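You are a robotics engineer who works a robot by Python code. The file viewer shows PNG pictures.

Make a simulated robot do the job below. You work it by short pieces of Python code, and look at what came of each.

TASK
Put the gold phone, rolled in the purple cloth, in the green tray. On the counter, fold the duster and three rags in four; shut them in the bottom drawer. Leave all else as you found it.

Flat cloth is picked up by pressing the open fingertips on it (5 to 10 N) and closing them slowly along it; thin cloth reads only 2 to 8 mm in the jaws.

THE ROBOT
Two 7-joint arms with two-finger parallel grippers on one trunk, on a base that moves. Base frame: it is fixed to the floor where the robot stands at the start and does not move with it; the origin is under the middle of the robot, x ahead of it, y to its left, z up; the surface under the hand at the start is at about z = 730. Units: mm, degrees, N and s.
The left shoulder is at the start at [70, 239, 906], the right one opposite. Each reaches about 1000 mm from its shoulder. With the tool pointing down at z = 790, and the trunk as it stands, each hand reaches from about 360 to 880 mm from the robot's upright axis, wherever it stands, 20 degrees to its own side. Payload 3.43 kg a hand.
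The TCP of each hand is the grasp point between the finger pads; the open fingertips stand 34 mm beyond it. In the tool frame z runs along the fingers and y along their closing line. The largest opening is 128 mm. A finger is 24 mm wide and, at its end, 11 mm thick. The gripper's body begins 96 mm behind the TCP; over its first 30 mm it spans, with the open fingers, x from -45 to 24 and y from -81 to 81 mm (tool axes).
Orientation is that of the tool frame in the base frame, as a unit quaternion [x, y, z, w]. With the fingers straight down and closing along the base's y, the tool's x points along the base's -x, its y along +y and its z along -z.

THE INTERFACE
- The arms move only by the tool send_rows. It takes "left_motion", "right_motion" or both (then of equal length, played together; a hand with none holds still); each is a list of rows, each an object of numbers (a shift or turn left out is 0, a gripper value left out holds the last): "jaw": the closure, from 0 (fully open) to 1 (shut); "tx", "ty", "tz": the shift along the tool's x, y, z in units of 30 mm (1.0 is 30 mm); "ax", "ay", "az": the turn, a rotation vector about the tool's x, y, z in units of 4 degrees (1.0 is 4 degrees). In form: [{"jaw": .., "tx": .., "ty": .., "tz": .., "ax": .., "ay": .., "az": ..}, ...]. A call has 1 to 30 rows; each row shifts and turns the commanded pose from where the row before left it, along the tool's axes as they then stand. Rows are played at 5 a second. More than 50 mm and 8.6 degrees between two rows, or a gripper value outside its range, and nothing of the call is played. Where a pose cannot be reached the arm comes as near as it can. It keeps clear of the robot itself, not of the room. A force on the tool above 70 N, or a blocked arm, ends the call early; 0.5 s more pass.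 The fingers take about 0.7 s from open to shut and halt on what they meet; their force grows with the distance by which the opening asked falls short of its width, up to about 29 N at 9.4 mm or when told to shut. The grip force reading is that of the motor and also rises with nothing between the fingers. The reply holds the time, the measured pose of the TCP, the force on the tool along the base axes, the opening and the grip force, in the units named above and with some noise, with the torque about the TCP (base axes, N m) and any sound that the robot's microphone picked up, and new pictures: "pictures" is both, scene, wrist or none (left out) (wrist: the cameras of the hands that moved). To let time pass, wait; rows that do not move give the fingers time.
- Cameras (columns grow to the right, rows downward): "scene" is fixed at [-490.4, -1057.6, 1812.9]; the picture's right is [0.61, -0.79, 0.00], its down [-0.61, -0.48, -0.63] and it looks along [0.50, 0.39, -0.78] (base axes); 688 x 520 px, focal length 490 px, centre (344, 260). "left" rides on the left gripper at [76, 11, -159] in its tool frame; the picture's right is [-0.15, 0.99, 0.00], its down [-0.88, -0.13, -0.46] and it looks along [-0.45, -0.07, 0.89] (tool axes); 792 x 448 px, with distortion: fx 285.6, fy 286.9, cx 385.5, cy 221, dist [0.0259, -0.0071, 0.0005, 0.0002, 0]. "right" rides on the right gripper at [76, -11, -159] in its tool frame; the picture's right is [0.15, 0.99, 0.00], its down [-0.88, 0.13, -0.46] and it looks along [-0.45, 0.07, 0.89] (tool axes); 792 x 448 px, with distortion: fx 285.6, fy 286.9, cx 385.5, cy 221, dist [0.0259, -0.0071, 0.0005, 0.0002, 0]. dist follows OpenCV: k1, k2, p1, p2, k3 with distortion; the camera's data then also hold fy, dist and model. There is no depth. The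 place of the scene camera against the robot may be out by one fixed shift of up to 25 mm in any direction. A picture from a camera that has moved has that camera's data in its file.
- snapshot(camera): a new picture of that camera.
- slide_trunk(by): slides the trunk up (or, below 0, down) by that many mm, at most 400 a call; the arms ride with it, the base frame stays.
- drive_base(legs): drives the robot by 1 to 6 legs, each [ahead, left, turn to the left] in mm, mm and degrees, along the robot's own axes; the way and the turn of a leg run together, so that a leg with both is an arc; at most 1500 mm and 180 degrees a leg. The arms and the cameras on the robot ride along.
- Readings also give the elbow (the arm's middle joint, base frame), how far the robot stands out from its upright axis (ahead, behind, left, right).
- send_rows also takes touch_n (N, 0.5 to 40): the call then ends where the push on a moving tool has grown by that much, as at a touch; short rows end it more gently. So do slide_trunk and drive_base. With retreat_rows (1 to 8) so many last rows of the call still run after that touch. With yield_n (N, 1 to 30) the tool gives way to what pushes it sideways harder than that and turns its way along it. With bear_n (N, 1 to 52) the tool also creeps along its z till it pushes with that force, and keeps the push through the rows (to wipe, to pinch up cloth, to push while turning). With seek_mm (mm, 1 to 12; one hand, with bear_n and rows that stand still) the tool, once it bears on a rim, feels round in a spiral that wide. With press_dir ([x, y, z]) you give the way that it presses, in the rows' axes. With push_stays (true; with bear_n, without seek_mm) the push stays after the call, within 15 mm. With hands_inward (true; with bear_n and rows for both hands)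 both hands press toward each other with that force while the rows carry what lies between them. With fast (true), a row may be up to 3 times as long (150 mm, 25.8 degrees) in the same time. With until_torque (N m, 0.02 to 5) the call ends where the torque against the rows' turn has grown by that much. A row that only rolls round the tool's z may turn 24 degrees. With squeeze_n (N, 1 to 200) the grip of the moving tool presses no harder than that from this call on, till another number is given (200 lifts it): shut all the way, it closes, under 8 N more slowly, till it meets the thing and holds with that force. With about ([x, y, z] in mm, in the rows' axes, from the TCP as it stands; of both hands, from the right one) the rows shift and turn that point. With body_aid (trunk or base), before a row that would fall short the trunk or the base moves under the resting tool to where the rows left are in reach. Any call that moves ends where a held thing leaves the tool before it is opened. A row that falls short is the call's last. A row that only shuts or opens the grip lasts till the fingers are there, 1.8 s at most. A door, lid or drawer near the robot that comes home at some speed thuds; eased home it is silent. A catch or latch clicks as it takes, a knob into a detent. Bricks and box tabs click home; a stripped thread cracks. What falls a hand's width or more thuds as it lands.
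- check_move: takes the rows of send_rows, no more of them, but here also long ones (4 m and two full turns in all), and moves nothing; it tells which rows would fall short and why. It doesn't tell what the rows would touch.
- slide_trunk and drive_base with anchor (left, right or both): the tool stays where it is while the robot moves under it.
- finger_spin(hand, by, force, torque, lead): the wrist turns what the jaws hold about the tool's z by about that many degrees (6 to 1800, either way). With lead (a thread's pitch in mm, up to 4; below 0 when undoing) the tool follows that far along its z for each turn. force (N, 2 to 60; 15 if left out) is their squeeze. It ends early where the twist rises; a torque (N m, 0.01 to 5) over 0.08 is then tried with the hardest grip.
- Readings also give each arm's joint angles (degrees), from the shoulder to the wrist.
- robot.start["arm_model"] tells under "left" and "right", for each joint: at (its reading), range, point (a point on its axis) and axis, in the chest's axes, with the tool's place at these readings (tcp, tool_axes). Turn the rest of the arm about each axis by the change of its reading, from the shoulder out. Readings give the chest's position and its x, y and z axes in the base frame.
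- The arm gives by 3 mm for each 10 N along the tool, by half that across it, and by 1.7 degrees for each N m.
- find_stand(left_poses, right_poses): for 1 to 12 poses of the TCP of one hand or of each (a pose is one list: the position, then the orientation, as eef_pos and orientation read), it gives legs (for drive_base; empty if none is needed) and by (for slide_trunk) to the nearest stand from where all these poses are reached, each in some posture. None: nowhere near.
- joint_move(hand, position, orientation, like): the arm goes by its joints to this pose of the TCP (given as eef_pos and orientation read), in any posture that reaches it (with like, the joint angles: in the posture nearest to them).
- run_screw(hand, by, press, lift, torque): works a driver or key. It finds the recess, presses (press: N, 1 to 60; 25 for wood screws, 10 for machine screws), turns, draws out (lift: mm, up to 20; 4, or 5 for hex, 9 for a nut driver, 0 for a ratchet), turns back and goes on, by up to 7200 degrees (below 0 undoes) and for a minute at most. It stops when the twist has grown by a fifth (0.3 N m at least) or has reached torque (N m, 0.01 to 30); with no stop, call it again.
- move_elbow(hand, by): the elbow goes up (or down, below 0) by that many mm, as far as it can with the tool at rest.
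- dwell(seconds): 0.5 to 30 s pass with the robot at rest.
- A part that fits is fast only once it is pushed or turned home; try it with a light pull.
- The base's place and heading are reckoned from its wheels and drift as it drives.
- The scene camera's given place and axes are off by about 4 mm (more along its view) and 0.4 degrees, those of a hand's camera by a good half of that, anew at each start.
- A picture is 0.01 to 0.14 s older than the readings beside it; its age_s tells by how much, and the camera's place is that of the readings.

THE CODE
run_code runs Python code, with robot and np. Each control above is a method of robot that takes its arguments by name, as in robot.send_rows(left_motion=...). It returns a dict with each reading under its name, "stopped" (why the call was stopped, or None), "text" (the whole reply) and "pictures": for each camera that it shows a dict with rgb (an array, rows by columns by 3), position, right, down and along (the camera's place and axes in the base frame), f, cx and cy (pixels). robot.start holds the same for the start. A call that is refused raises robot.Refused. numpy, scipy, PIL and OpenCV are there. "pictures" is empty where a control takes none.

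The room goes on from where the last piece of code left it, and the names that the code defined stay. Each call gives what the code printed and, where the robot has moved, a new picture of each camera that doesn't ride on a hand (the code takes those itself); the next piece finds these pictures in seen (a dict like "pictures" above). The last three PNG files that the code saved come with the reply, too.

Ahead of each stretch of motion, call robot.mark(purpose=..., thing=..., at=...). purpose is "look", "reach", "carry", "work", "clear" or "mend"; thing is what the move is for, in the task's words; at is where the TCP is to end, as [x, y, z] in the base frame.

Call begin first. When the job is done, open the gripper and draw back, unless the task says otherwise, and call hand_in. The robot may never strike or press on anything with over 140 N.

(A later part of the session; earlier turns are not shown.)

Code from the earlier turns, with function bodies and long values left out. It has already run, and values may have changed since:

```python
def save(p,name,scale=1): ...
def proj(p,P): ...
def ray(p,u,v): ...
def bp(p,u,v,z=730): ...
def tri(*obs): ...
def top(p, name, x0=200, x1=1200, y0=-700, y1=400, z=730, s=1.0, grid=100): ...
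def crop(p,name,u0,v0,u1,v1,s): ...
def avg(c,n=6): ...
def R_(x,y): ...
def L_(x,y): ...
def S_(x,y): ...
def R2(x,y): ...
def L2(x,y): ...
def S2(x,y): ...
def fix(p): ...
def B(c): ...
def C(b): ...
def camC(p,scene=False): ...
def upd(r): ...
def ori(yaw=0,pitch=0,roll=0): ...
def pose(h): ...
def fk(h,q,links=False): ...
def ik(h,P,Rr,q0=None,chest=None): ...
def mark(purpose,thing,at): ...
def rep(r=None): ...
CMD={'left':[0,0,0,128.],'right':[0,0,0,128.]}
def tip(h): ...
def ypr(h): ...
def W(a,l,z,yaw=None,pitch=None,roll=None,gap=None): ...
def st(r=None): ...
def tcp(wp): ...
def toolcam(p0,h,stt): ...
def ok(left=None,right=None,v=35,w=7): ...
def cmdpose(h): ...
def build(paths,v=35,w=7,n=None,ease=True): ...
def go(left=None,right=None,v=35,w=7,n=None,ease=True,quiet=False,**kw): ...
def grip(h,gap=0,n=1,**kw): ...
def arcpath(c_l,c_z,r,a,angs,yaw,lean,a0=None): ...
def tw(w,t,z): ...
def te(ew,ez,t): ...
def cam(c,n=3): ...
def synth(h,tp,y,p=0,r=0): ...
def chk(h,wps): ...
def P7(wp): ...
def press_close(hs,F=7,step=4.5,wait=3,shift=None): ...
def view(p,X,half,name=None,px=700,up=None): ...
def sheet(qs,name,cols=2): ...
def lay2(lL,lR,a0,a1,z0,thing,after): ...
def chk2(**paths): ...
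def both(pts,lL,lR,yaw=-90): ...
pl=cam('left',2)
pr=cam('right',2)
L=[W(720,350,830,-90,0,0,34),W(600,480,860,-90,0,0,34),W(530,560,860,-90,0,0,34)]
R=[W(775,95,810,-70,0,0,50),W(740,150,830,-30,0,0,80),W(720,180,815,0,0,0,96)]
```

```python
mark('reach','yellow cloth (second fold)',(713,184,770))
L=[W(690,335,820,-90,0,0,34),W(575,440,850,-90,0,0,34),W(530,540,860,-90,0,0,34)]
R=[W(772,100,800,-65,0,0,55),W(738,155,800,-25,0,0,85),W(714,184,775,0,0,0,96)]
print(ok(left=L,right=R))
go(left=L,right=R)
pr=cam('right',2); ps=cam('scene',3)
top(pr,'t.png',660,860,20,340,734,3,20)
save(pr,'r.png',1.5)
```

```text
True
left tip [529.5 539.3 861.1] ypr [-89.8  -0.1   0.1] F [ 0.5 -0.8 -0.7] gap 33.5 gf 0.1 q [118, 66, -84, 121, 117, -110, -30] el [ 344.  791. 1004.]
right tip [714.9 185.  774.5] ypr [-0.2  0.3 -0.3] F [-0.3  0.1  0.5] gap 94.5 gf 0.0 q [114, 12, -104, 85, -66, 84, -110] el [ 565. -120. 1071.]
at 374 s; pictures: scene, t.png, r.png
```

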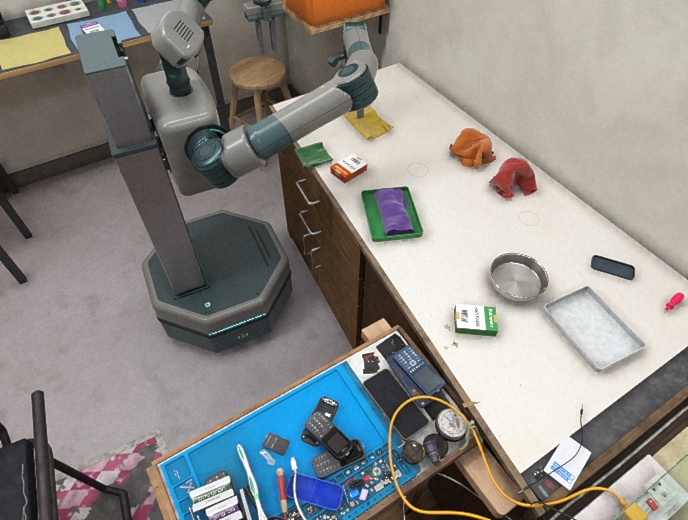

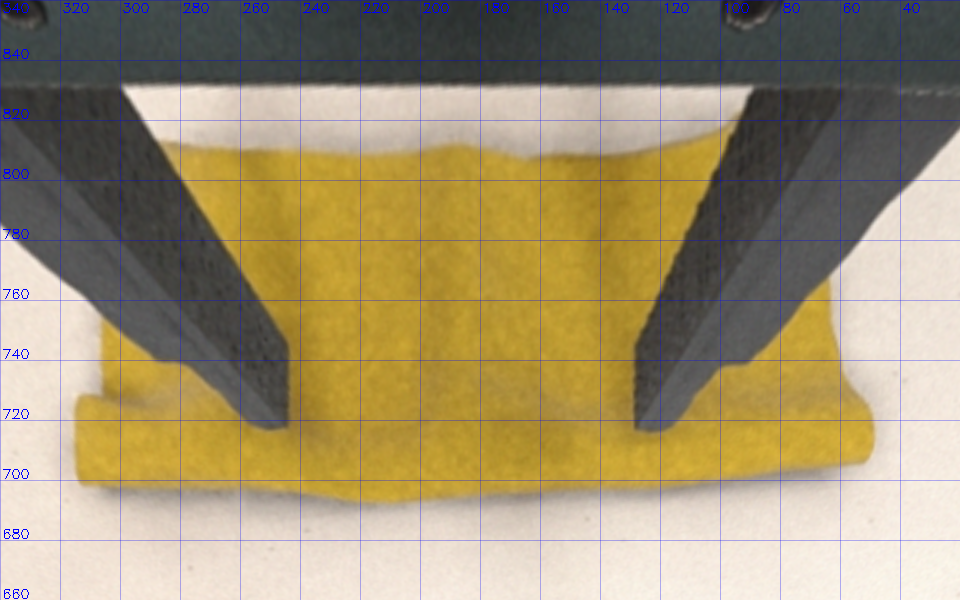

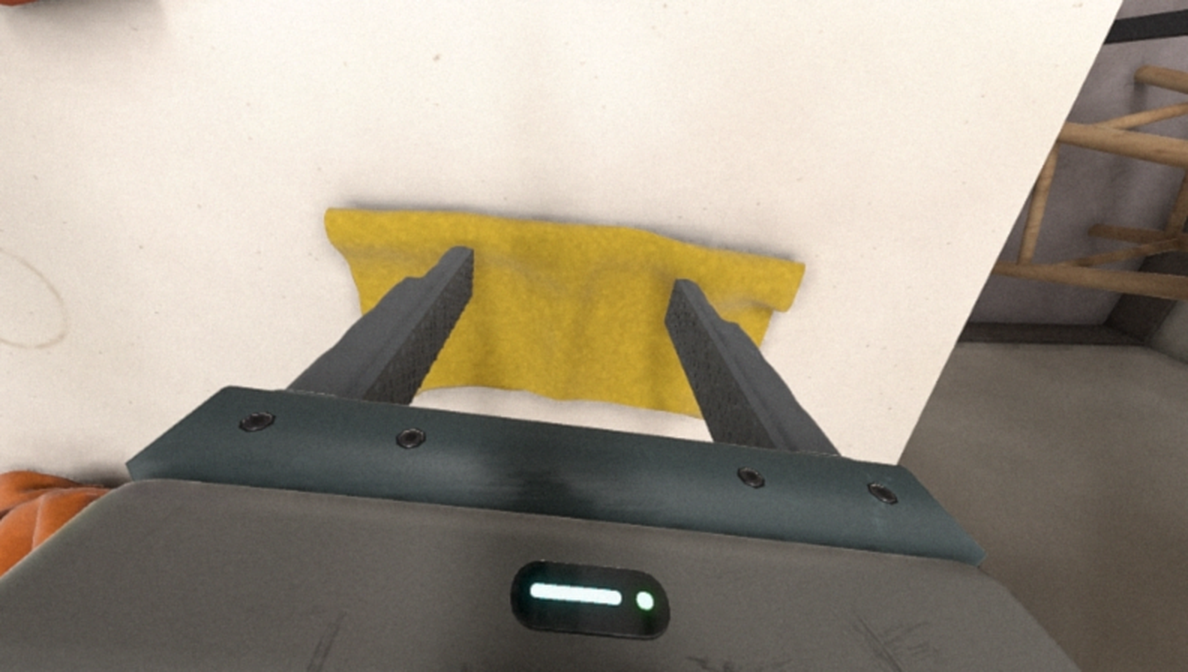

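```python
mark('reach','yellow cloth (second fold)',(711,183,734))
go(right=[W(711,183,736,-1,0,0,90)],v=14)
r=press_close(['right'],F=7,step=4.5,wait=3,shift={'right':(1,0)})
st()
pr=cam('right',2); ps=cam('scene',3)
save(pr,'r.png',1.5); view(ps,(750,183,740),170,'s.png')
```

```text
left tip [529.1 539.8 861. ] ypr [-89.8  -0.1   0.2] F [ 0.4 -0.7 -0.8] gap 33.5 gf 0.1 q [118, 66, -84, 121, 117, -110, -30] el [ 344.  791. 1004.]
right tip [710.5 182.9 736.2] ypr [-0.8 -0.2  0.2] F [0.2 0.3 0.9] gap 89.4 gf 0.0 q [111, 13, -105, 88, -69, 81, -108] el [ 572. -127. 1050.]
took 13.2
left tip [529.  539.7 861.1] ypr [-89.8  -0.1   0.2] F [ 0.5 -0.8 -0.9] gap 33.5 gf 0.1 q [118, 66, -84, 121, 117, -110, -30] el [ 344.  791. 1004.]
right tip [712.  183.5 732. ] ypr [-0.9 -0.2  0.3] F [1.2 0.9 6.7] gap 8.8 gf 23.3 q [110, 13, -105, 88, -69, 81, -108] el [ 574. -126. 1046.]
left tip [529.  539.7 861.1] ypr [-89.8  -0.1   0.2] F [ 0.5 -0.8 -0.9] gap 33.5 gf 0.1 q [118, 66, -84, 121, 117, -110, -30] el [ 344.  791. 1004.]
right tip [712.  183.5 732. ] ypr [-0.9 -0.2  0.3] F [1.2 0.9 6.7] gap 8.8 gf 23.3 q [110, 13, -105, 88, -69, 81, -108] el [ 574. -126. 1046.]
at 389 s; pictures: scene, r.png, s.png
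```

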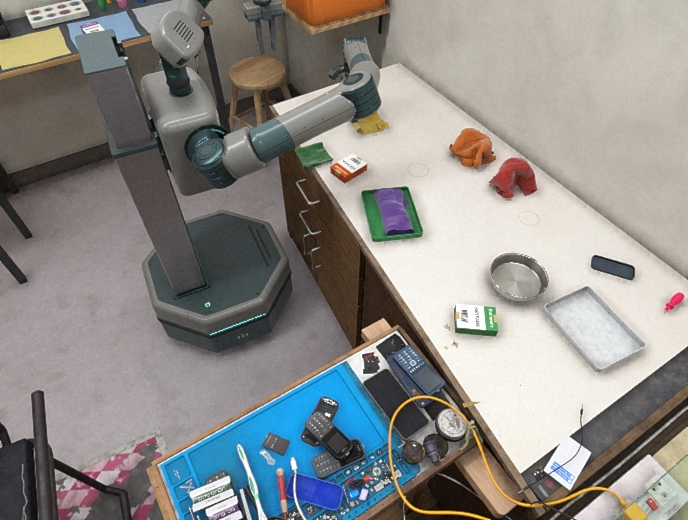

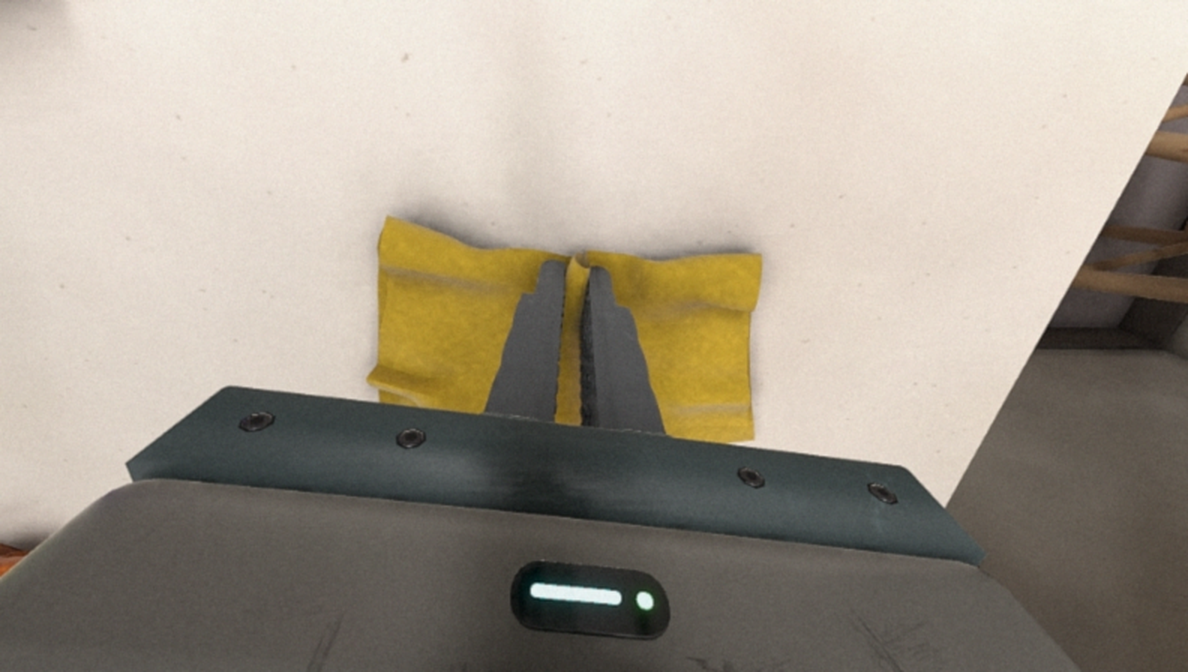

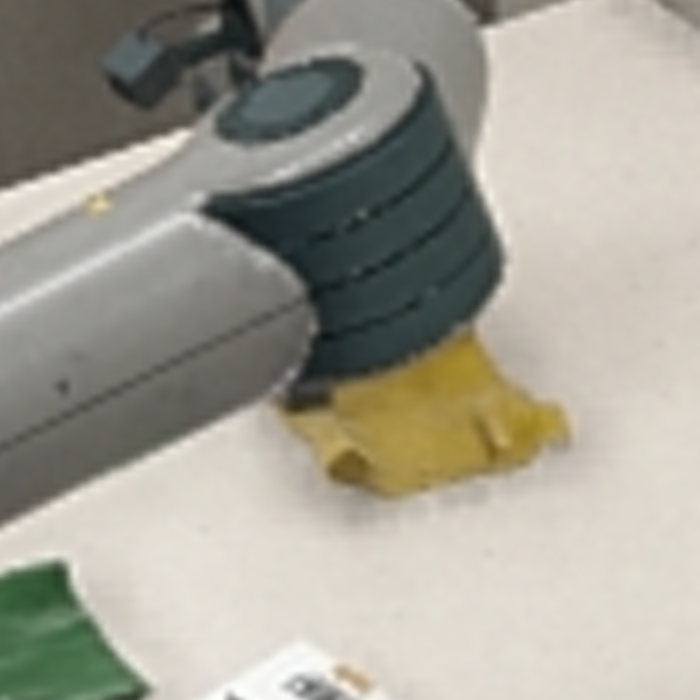

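```python
print(CMD)
mark('work','yellow cloth (second fold)',(690,215,835))
R=[W(712,183,770,0,3,0,0),W(708,188,815,-8,4,0,0),W(690,215,838,-35,2,0,0)]
print(ok(right=R,v=25))
go(right=R,v=22)
pr=cam('right',2); ps=cam('scene',3); pl=cam('left',2)
save(pr,'r.png',1.5); view(ps,(720,183,780),170,'s.png'); save(pl,'l.png',1.5)
```

```text
{'left': [np.float64(-90.0), np.float64(0.0), np.float64(0.0), np.float64(34.0)], 'right': [np.float64(-1.0), np.float64(0.0), np.float64(0.0), 0]}
True
left tip [529.1 539.7 861.1] ypr [-89.8  -0.1   0.2] F [ 0.4 -0.8 -0.6] gap 33.5 gf 0.1 q [118, 66, -84, 121, 117, -110, -30] el [ 344.  791. 1004.]
right tip [690.2 214.9 837.2] ypr [-34.9   1.9  -0.3] F [0.2 0.4 0.2] gap 4.3 gf 9.7 q [121, 8, -104, 84, -60, 85, -74] el [ 542.  -96. 1121.]
at 391 s; pictures: scene, r.png, s.png, l.png
```

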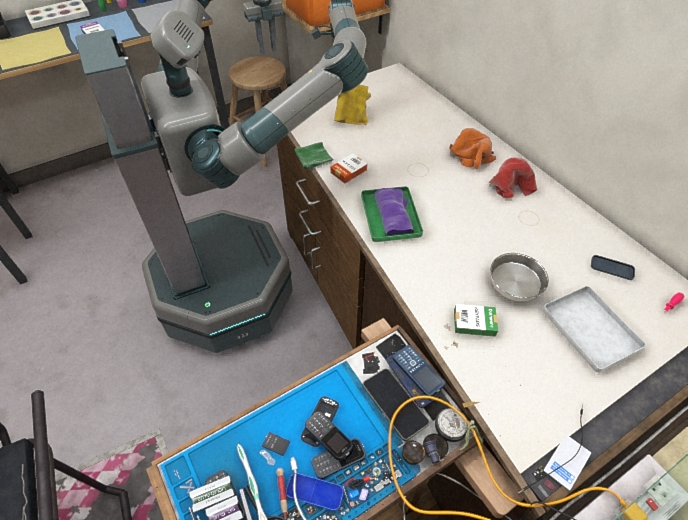

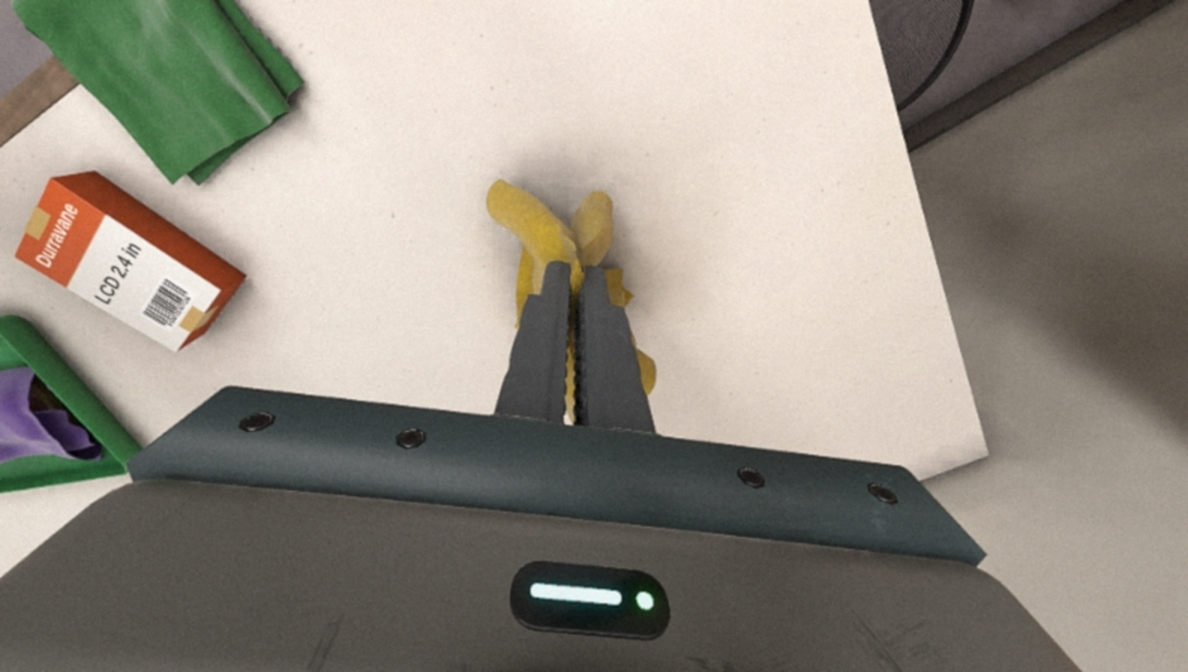

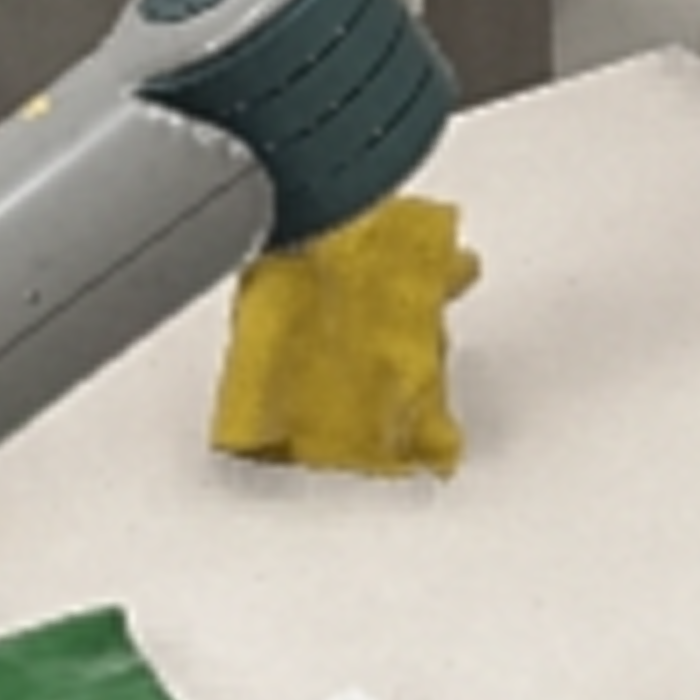

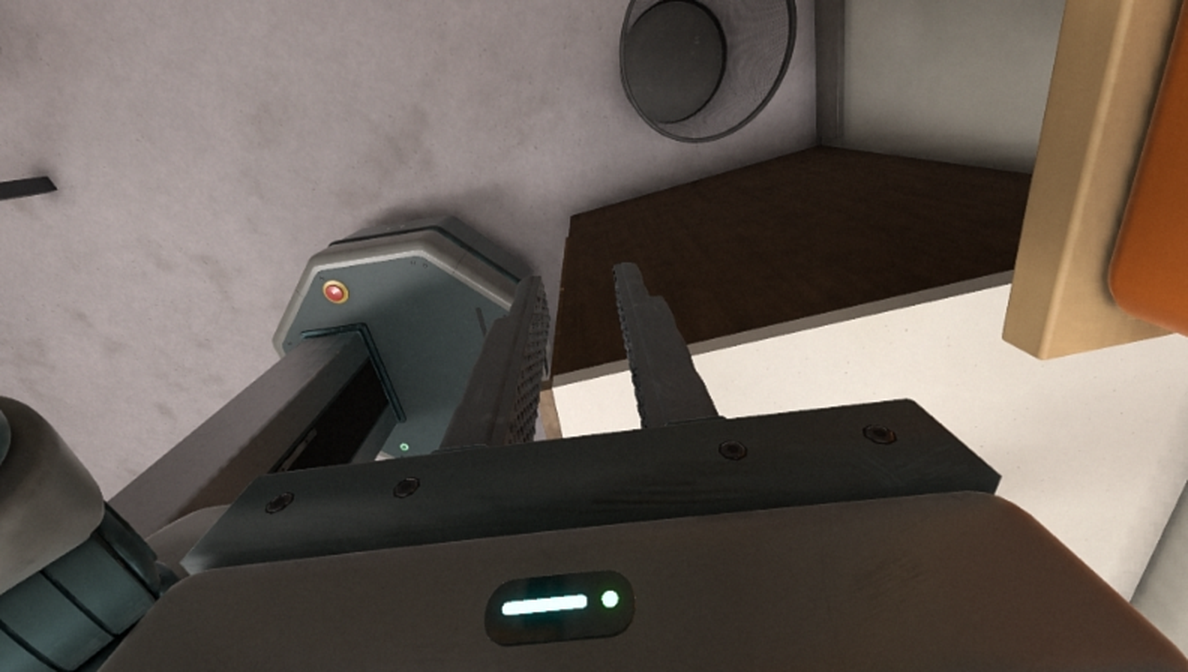

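```python
R=[W(655,290,842,-70,14,0,0),W(607,340,832,-90,34,0,0),W(567,344,802,-90,42,0,0),W(523,345,768,-90,45,0,0),W(490,345,744,-90,45,0,0)]
print(ok(right=R,v=22))
print(chk2(right=R+[W(470,345,760,-90,36,0,16),W(455,345,785,-90,22,0,16),W(500,320,840,-90,5,0,16)]))
```

```text
True
every row is in reach
at 391 s; pictures: scene
```

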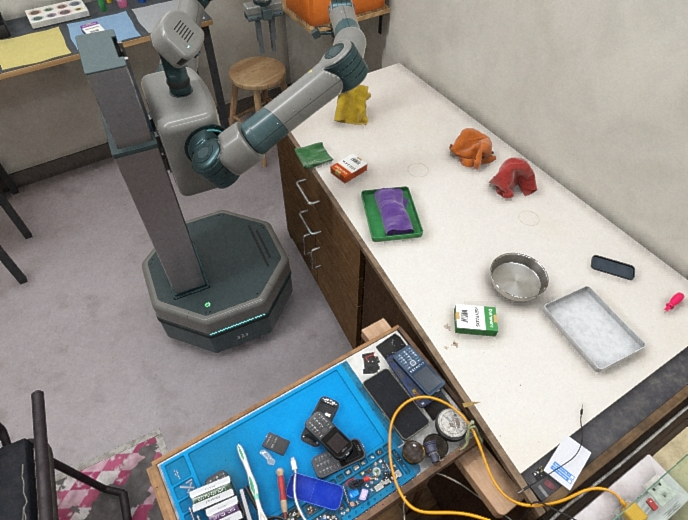

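```python
mark('carry','yellow cloth (folded in four)',(490,345,744))
go(right=R,v=22)
pr=cam('right',2); ps=cam('scene',3); pl=cam('left',2)
save(pr,'r.png',1.5); view(ps,(520,300,750),170,'s.png'); top(pr,'t.png',420,660,200,420,738,3,20)
```

```text
left tip [528.9 539.8 861.1] ypr [-89.8  -0.1   0.2] F [ 0.4 -0.4 -0.9] gap 33.5 gf 0.0 q [118, 66, -84, 121, 117, -110, -30] el [ 344.  791. 1005.]
right tip [489.7 345.7 744.5] ypr [-90.   45.1  -0. ] F [-2.2 -1.6  2.1] gap 4.2 gf 9.2 q [115, -22, -94, 123, -104, 103, 55] el [ 520.  126. 1067.]
at 397 s; pictures: scene, r.png, s.png, t.png
```

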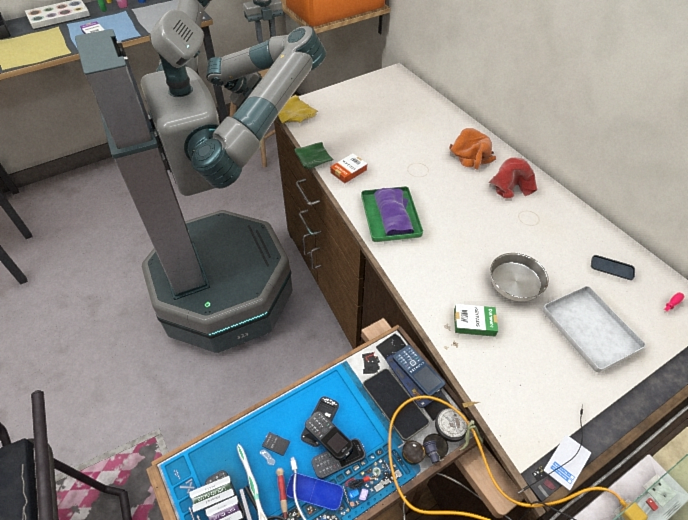

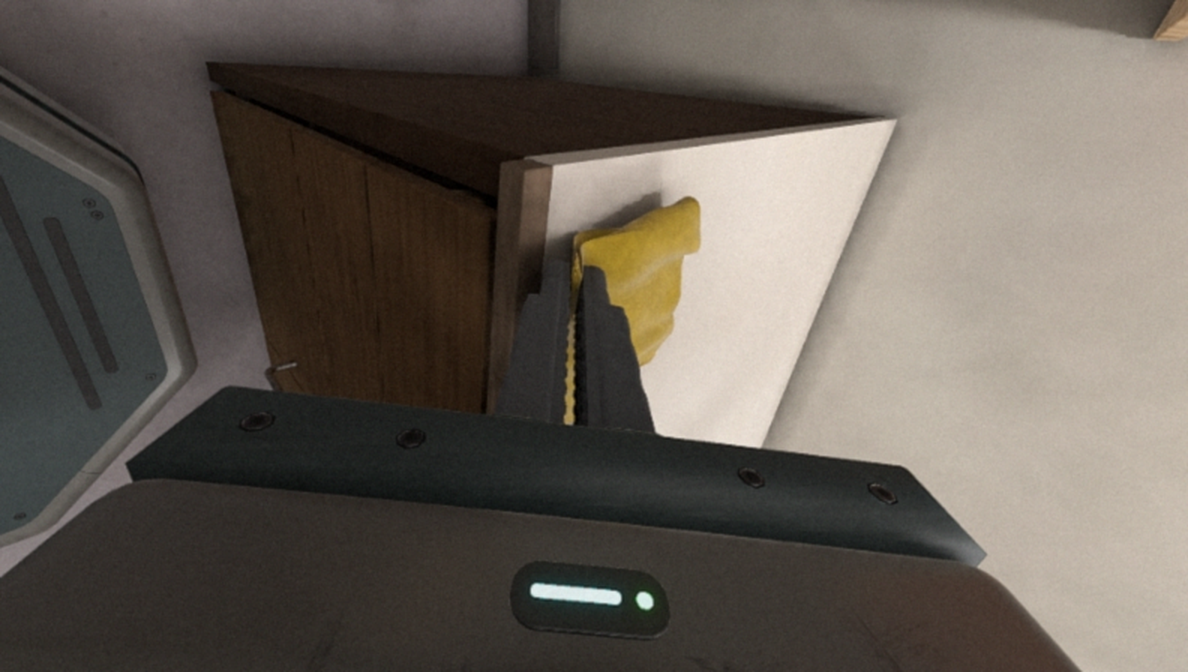

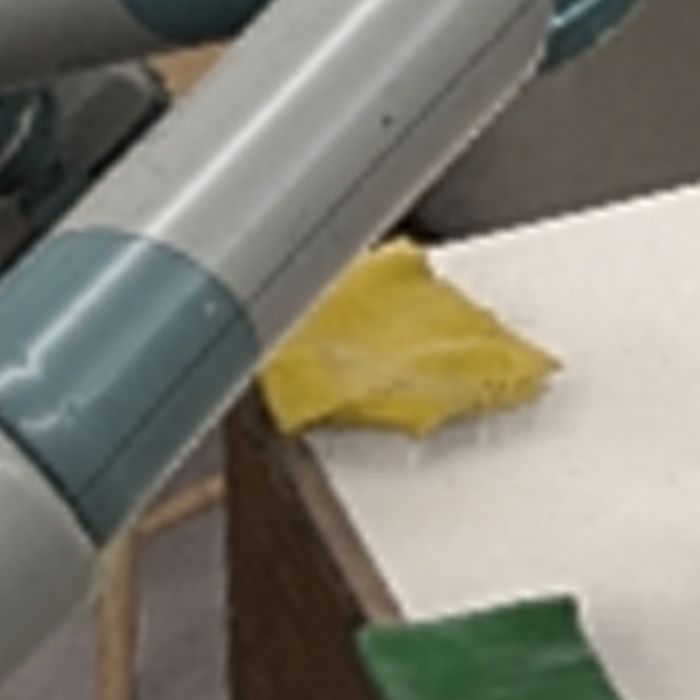

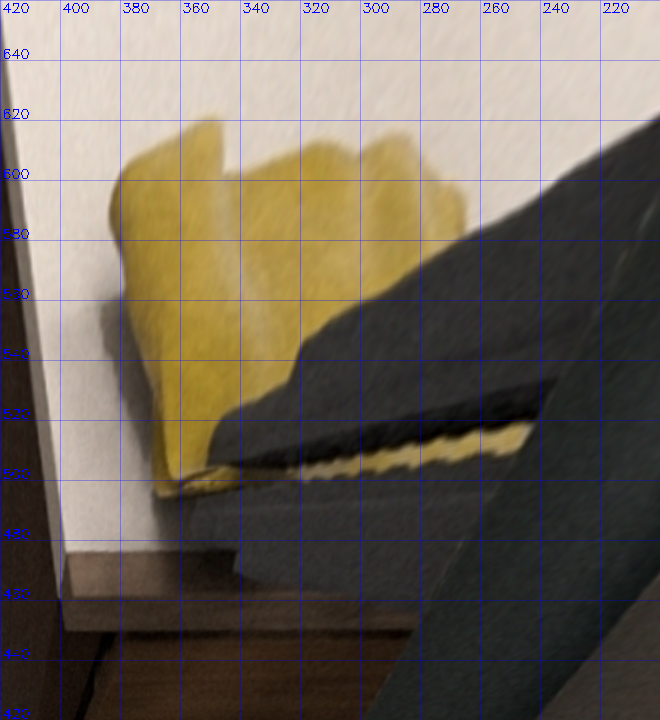

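```python
mark('carry','yellow cloth (folded in four)',(472,345,742))
go(right=[W(472,345,742,-90,46,0,0)],v=12)
CMD['right'][3]=4.2
mark('clear','yellow cloth (folded in four)',(500,300,850))
R=[W(470,345,743,-90,46,0,18),W(452,345,757,-90,37,0,18),W(440,343,780,-90,23,0,18),W(470,320,835,-90,8,0,25),W(540,230,870,-80,5,0,30)]
print(ok(right=R,v=22))
go(right=R,v=22)
pr=cam('right',2); ps=cam('scene',3)
view(ps,(520,300,750),170,'s.png'); top(pr,'t.png',420,660,200,420,738,3,20); save(pr,'r.png',1.5)
```

```text
left tip [529.1 539.8 861. ] ypr [-89.8  -0.1   0.2] F [ 0.5 -0.5  0. ] gap 33.5 gf 0.0 q [118, 66, -84, 121, 117, -110, -30] el [ 344.  791. 1004.]
right tip [472.8 343.6 743. ] ypr [-89.9  45.8   0.4] F [-1.4 -1.8  2.4] gap 4.2 gf 9.6 q [106, -23, -90, 125, -108, 115, 55] el [ 537.  136. 1007.]
right hand would fall short: row 1 (row 1: joint 2, 6 at its end (1 is at the shoulder); short by 9.0 mm and 1.0 degrees; another posture of the arm reaches the last pose; with body_aid the robot looks for a place from which the rows are in reach)
False
right off target by [ -67.7  113.9 -127.1]
['right hand out of reach, approached as far as the arm can: row 1 (row 1: joint 2, 6 at its end (1 is at the shoulder); short by 9.0 mm and 1.0 degrees)']
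left tip [529.1 539.8 861. ] ypr [-89.8  -0.1   0.2] F [ 0.5 -0.5 -0.1] gap 33.5 gf 0.1 q [118, 66, -84, 121, 117, -110, -30] el [ 345.  790. 1004.]
right tip [472.3 343.9 742.9] ypr [-89.8  45.6   0.4] F [-2.  -1.9  1.9] gap 18.2 gf 0.0 q [106, -24, -90, 124, -107, 115, 55] el [ 536.  137. 1007.]
at 399 s; pictures: scene, s.png, t.png, r.png
```

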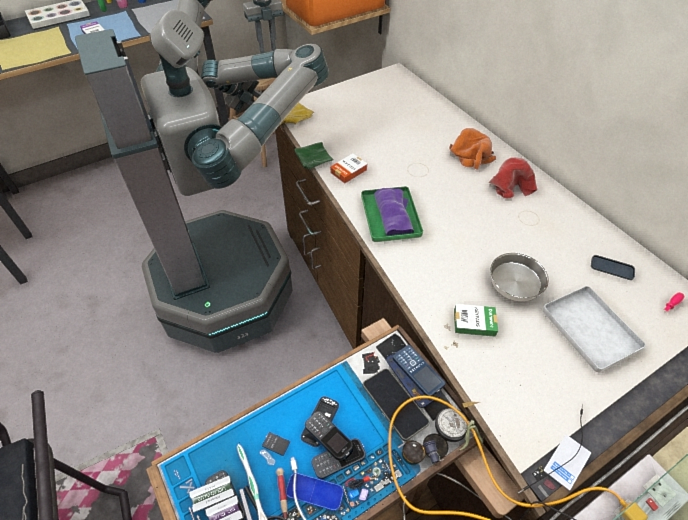

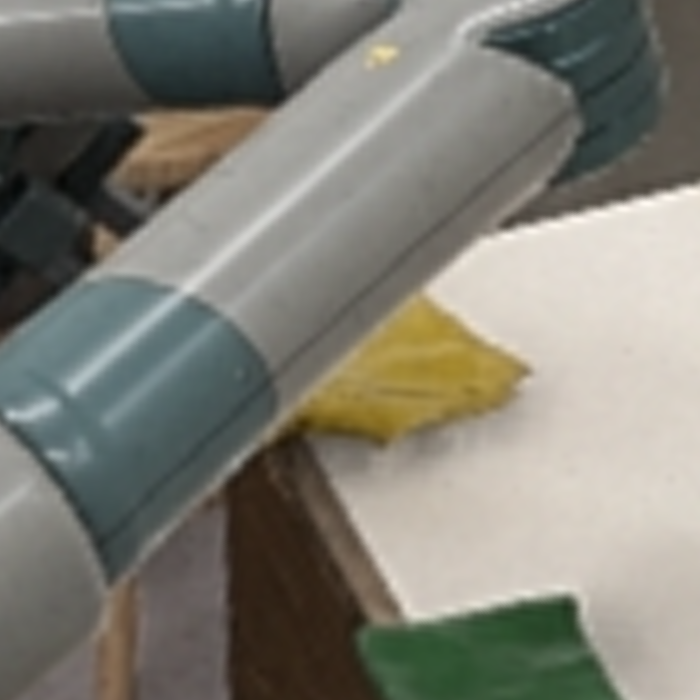

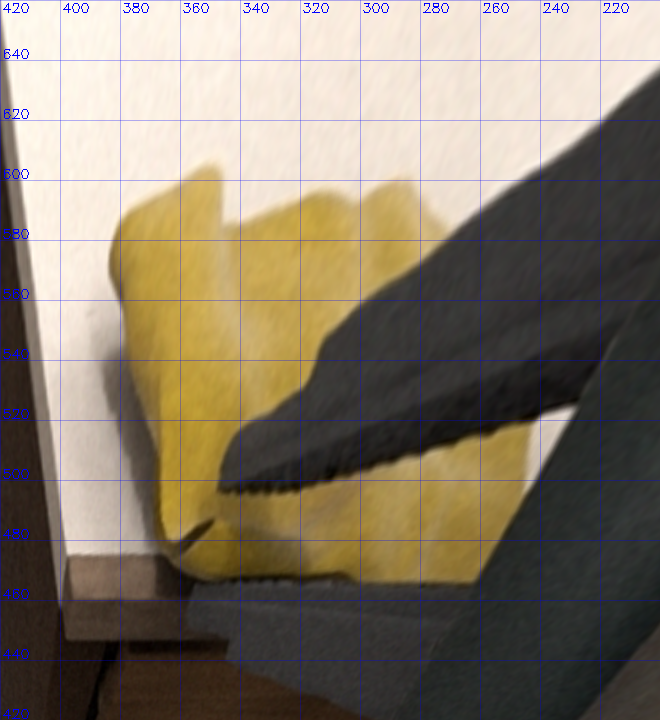

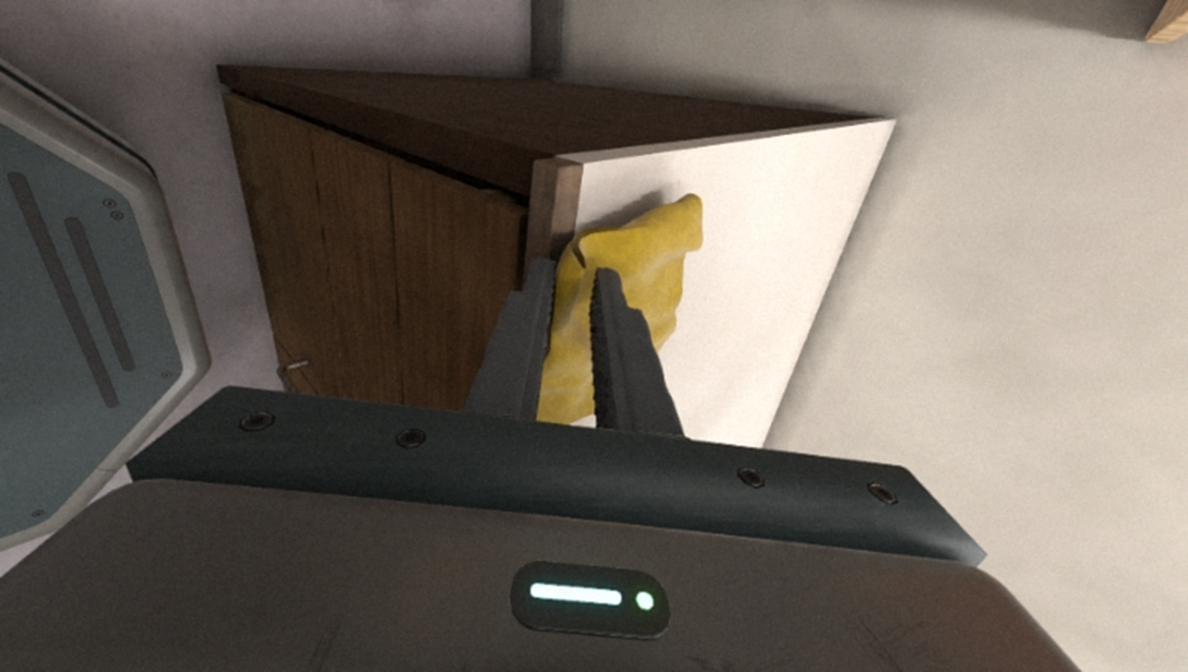

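```python
print(CMD)
CMD['right']=[-90,45.6,0,18]
for R in ([W(460,344,751,-90,39,0,18),W(446,344,763,-90,31,0,18),W(436,342,783,-90,20,0,18),W(470,320,835,-90,8,0,25),W(540,230,870,-80,5,0,30)],
          [W(462,344,749,-90,38,0,18),W(448,344,760,-90,28,0,18),W(438,342,783,-90,16,0,18),W(470,320,835,-90,5,0,25),W(540,230,870,-80,5,0,30)]):
    print(ok(right=R,v=22))
```

```text
{'left': [np.float64(-90.0), np.float64(0.0), np.float64(0.0), np.float64(34.0)], 'right': [np.float64(-80.0), np.float64(5.0), np.float64(0.0), np.float64(30.0)]}
True
True
at 399 s; pictures: scene
```

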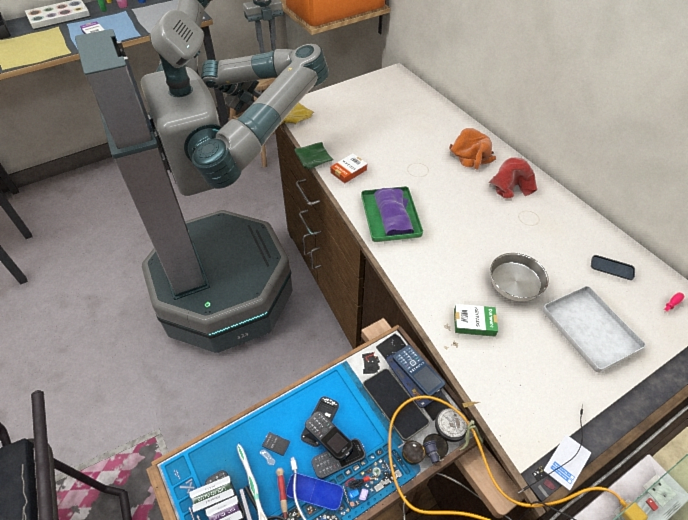

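```python
R=[W(460,344,751,-90,39,0,18),W(446,344,763,-90,31,0,18),W(436,342,783,-90,20,0,18),W(470,320,835,-90,8,0,25),W(540,230,870,-80,5,0,30)]
def go_ok(left=None,right=None,v=35,w=7,**kw):
    if not ok(left=left,right=right,v=v,w=w): raise RuntimeError('not in reach')
    return go(left=left,right=right,v=v,w=w,**kw)
go_ok(right=R,v=22)
pr=cam('right',2); ps=cam('scene',3)
view(ps,(520,300,750),170,'s.png'); top(pr,'t.png',420,660,200,420,738,3,20); view(ps,(1000,-250,760),230,'s2.png',px=900)
```

```text
left tip [529.1 540.  860.9] ypr [-89.8  -0.1   0.2] F [-0.1 -0.6 -0.6] gap 33.5 gf 0.0 q [118, 66, -84, 121, 117, -110, -30] el [ 344.  791. 1004.]
right tip [538.6 229.5 870.8] ypr [-80.2   5.    0.2] F [-0.6  0.4  0.9] gap 28.2 gf 0.0 q [112, 9, -76, 108, -68, 100, 4] el [ 565. -100. 1076.]
at 402 s; pictures: scene, s.png, t.png, s2.png
```

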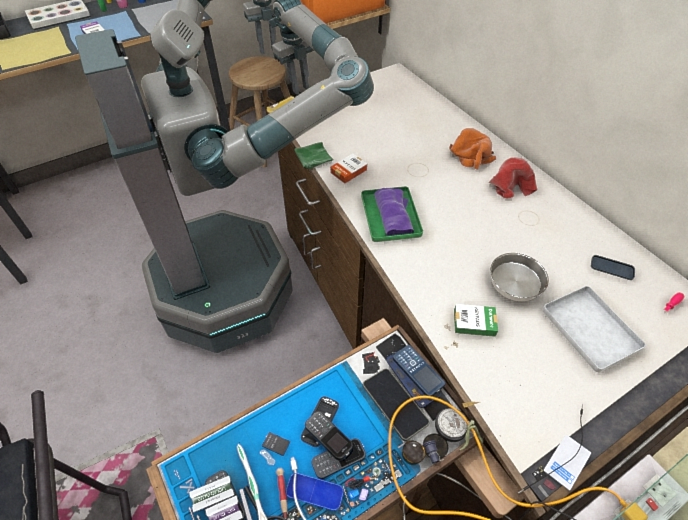

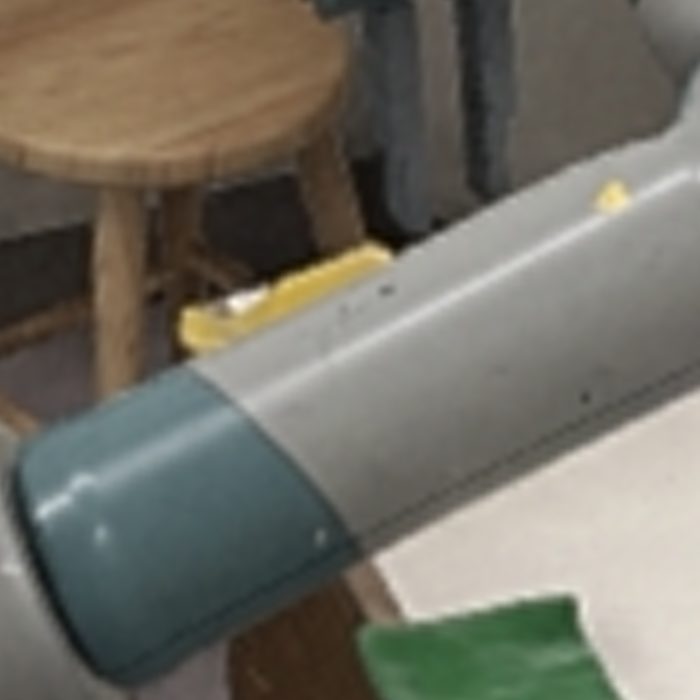

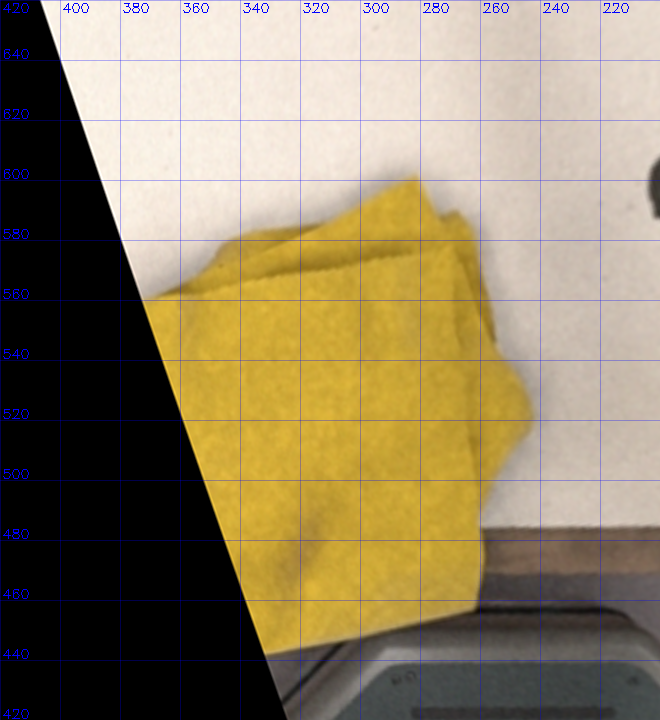

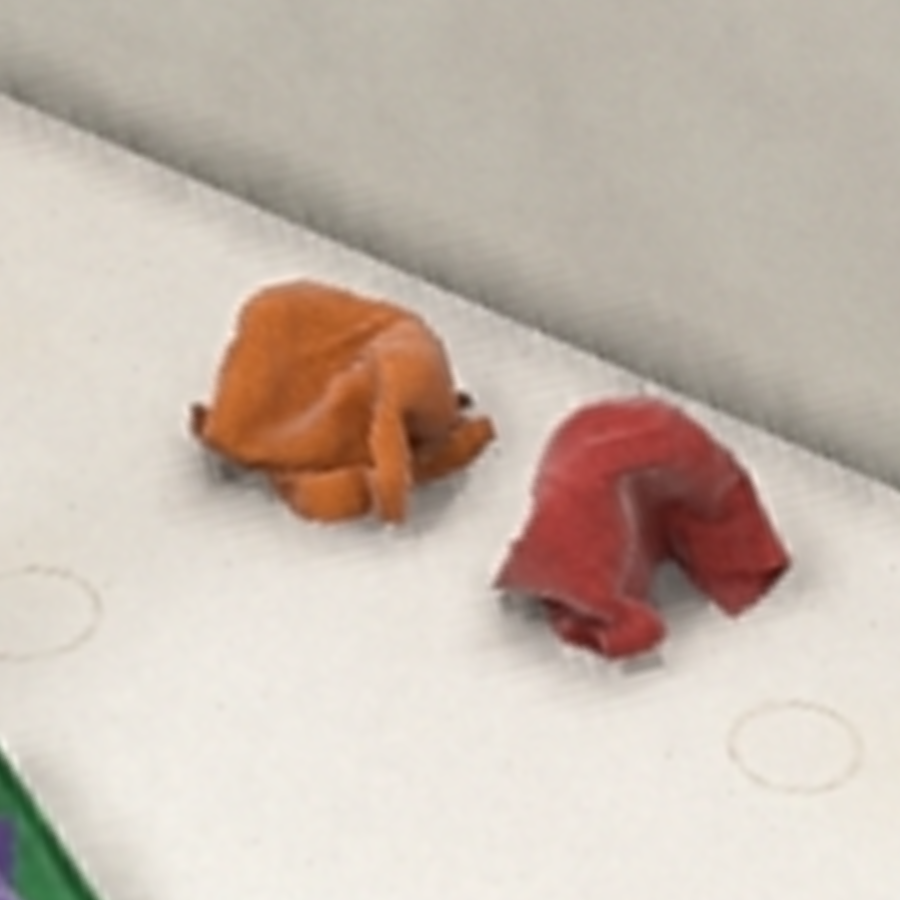

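```python
mark('reach','orange rag',(890,-130,870))
R=[W(680,80,890,-45,12,0,60),W(890,-130,870,0,28,0,100)]
go_ok(right=R,v=40)
pr=cam('right',2); ps=cam('scene',3)
P_or1=pr
save(pr,'r.png',1.5); view(pr,(1000,-170,760),130,'r2.png',px=900); view(ps,(520,300,750),170,'s.png')
```

```text
left tip [529.  539.3 861.2] ypr [-89.8  -0.2   0.3] F [ 0.2 -0.4 -0.8] gap 33.5 gf 0.1 q [118, 66, -84, 121, 117, -110, -30] el [ 343.  791. 1004.]
right tip [ 891.2 -130.2  872. ] ypr [-0.  28.4 -0.4] F [-1.4 -0.9  1.5] gap 100.2 gf 0.1 q [106, 41, -85, 81, -99, 86, -140] el [ 503. -322. 1006.]
at 406 s; pictures: scene, r.png, r2.png, s.png
```

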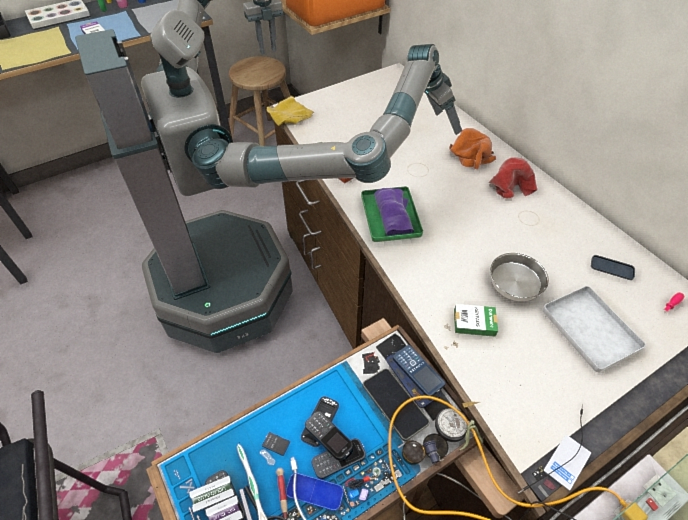

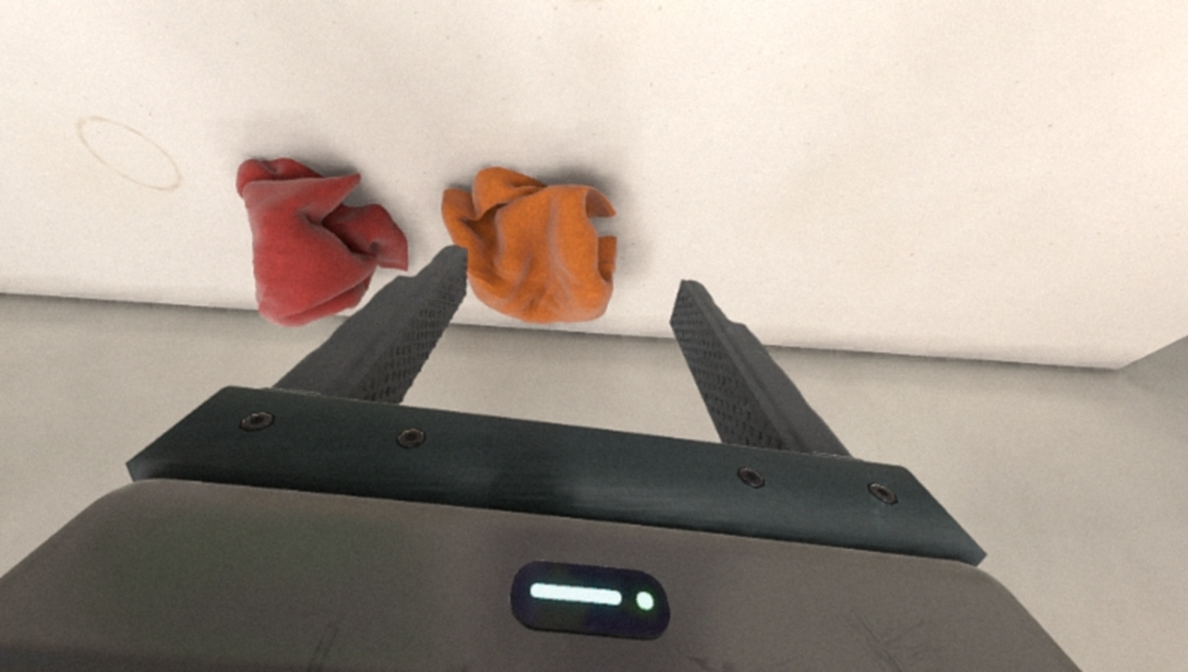

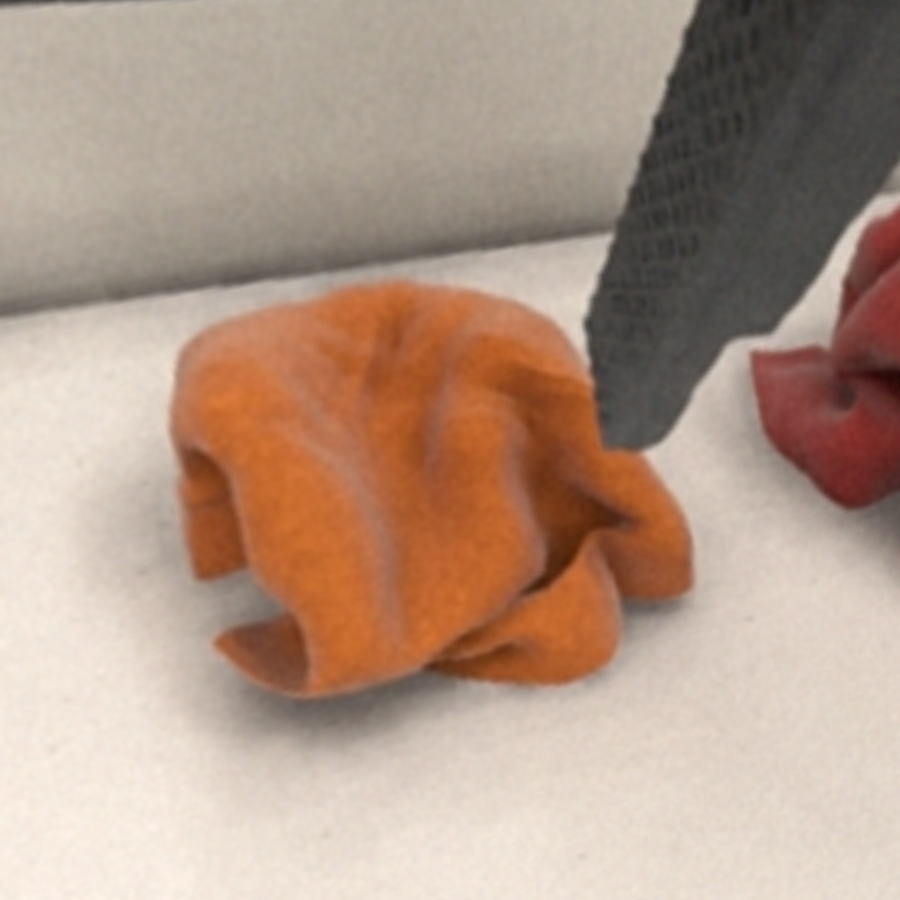

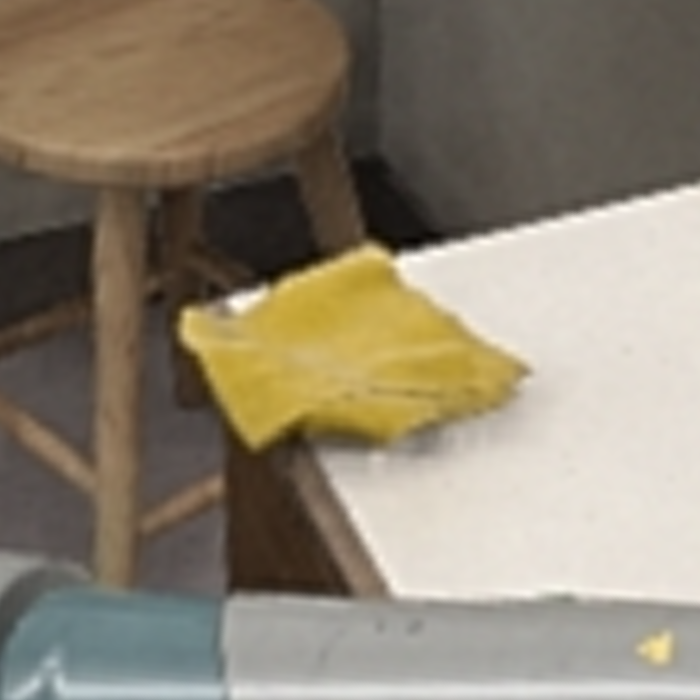

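```python
ps=cam('scene',6); pr=cam('right',4); P_or1=pr; S_or1=ps
crop(ps,'s.png',440,120,550,205,10); crop(pr,'r.png',280,100,430,225,7)
def epi(p,u,v,q,zs=(730,745,760,775,790,805)):
    for z in zs:
        X=bp(p,u,v,z); print(z,np.round(X,0),np.round(proj(q,X),1))
print('A'); epi(pr,410,142.5,ps)
print('B'); epi(pr,410.7,158,ps)
```

```text
A
730 [962. -99. 730.] [450.9 143.9]
745 [ 950. -101.  745.] [448.9 141.6]
760 [ 938. -103.  760.] [446.9 139.4]
775 [ 925. -105.  775.] [444.9 137. ]
790 [ 913. -107.  790.] [442.9 134.7]
805 [ 901. -109.  805.] [440.8 132.3]
B
730 [987. -93. 730.] [455.7 141.1]
745 [973. -96. 745.] [453.6 139. ]
760 [959. -98. 760.] [451.4 136.8]
775 [ 946. -100.  775.] [449.2 134.7]
790 [ 932. -103.  790.] [446.9 132.4]
805 [ 918. -105.  805.] [444.6 130.2]
at 406 s; pictures: s.png, r.png
```

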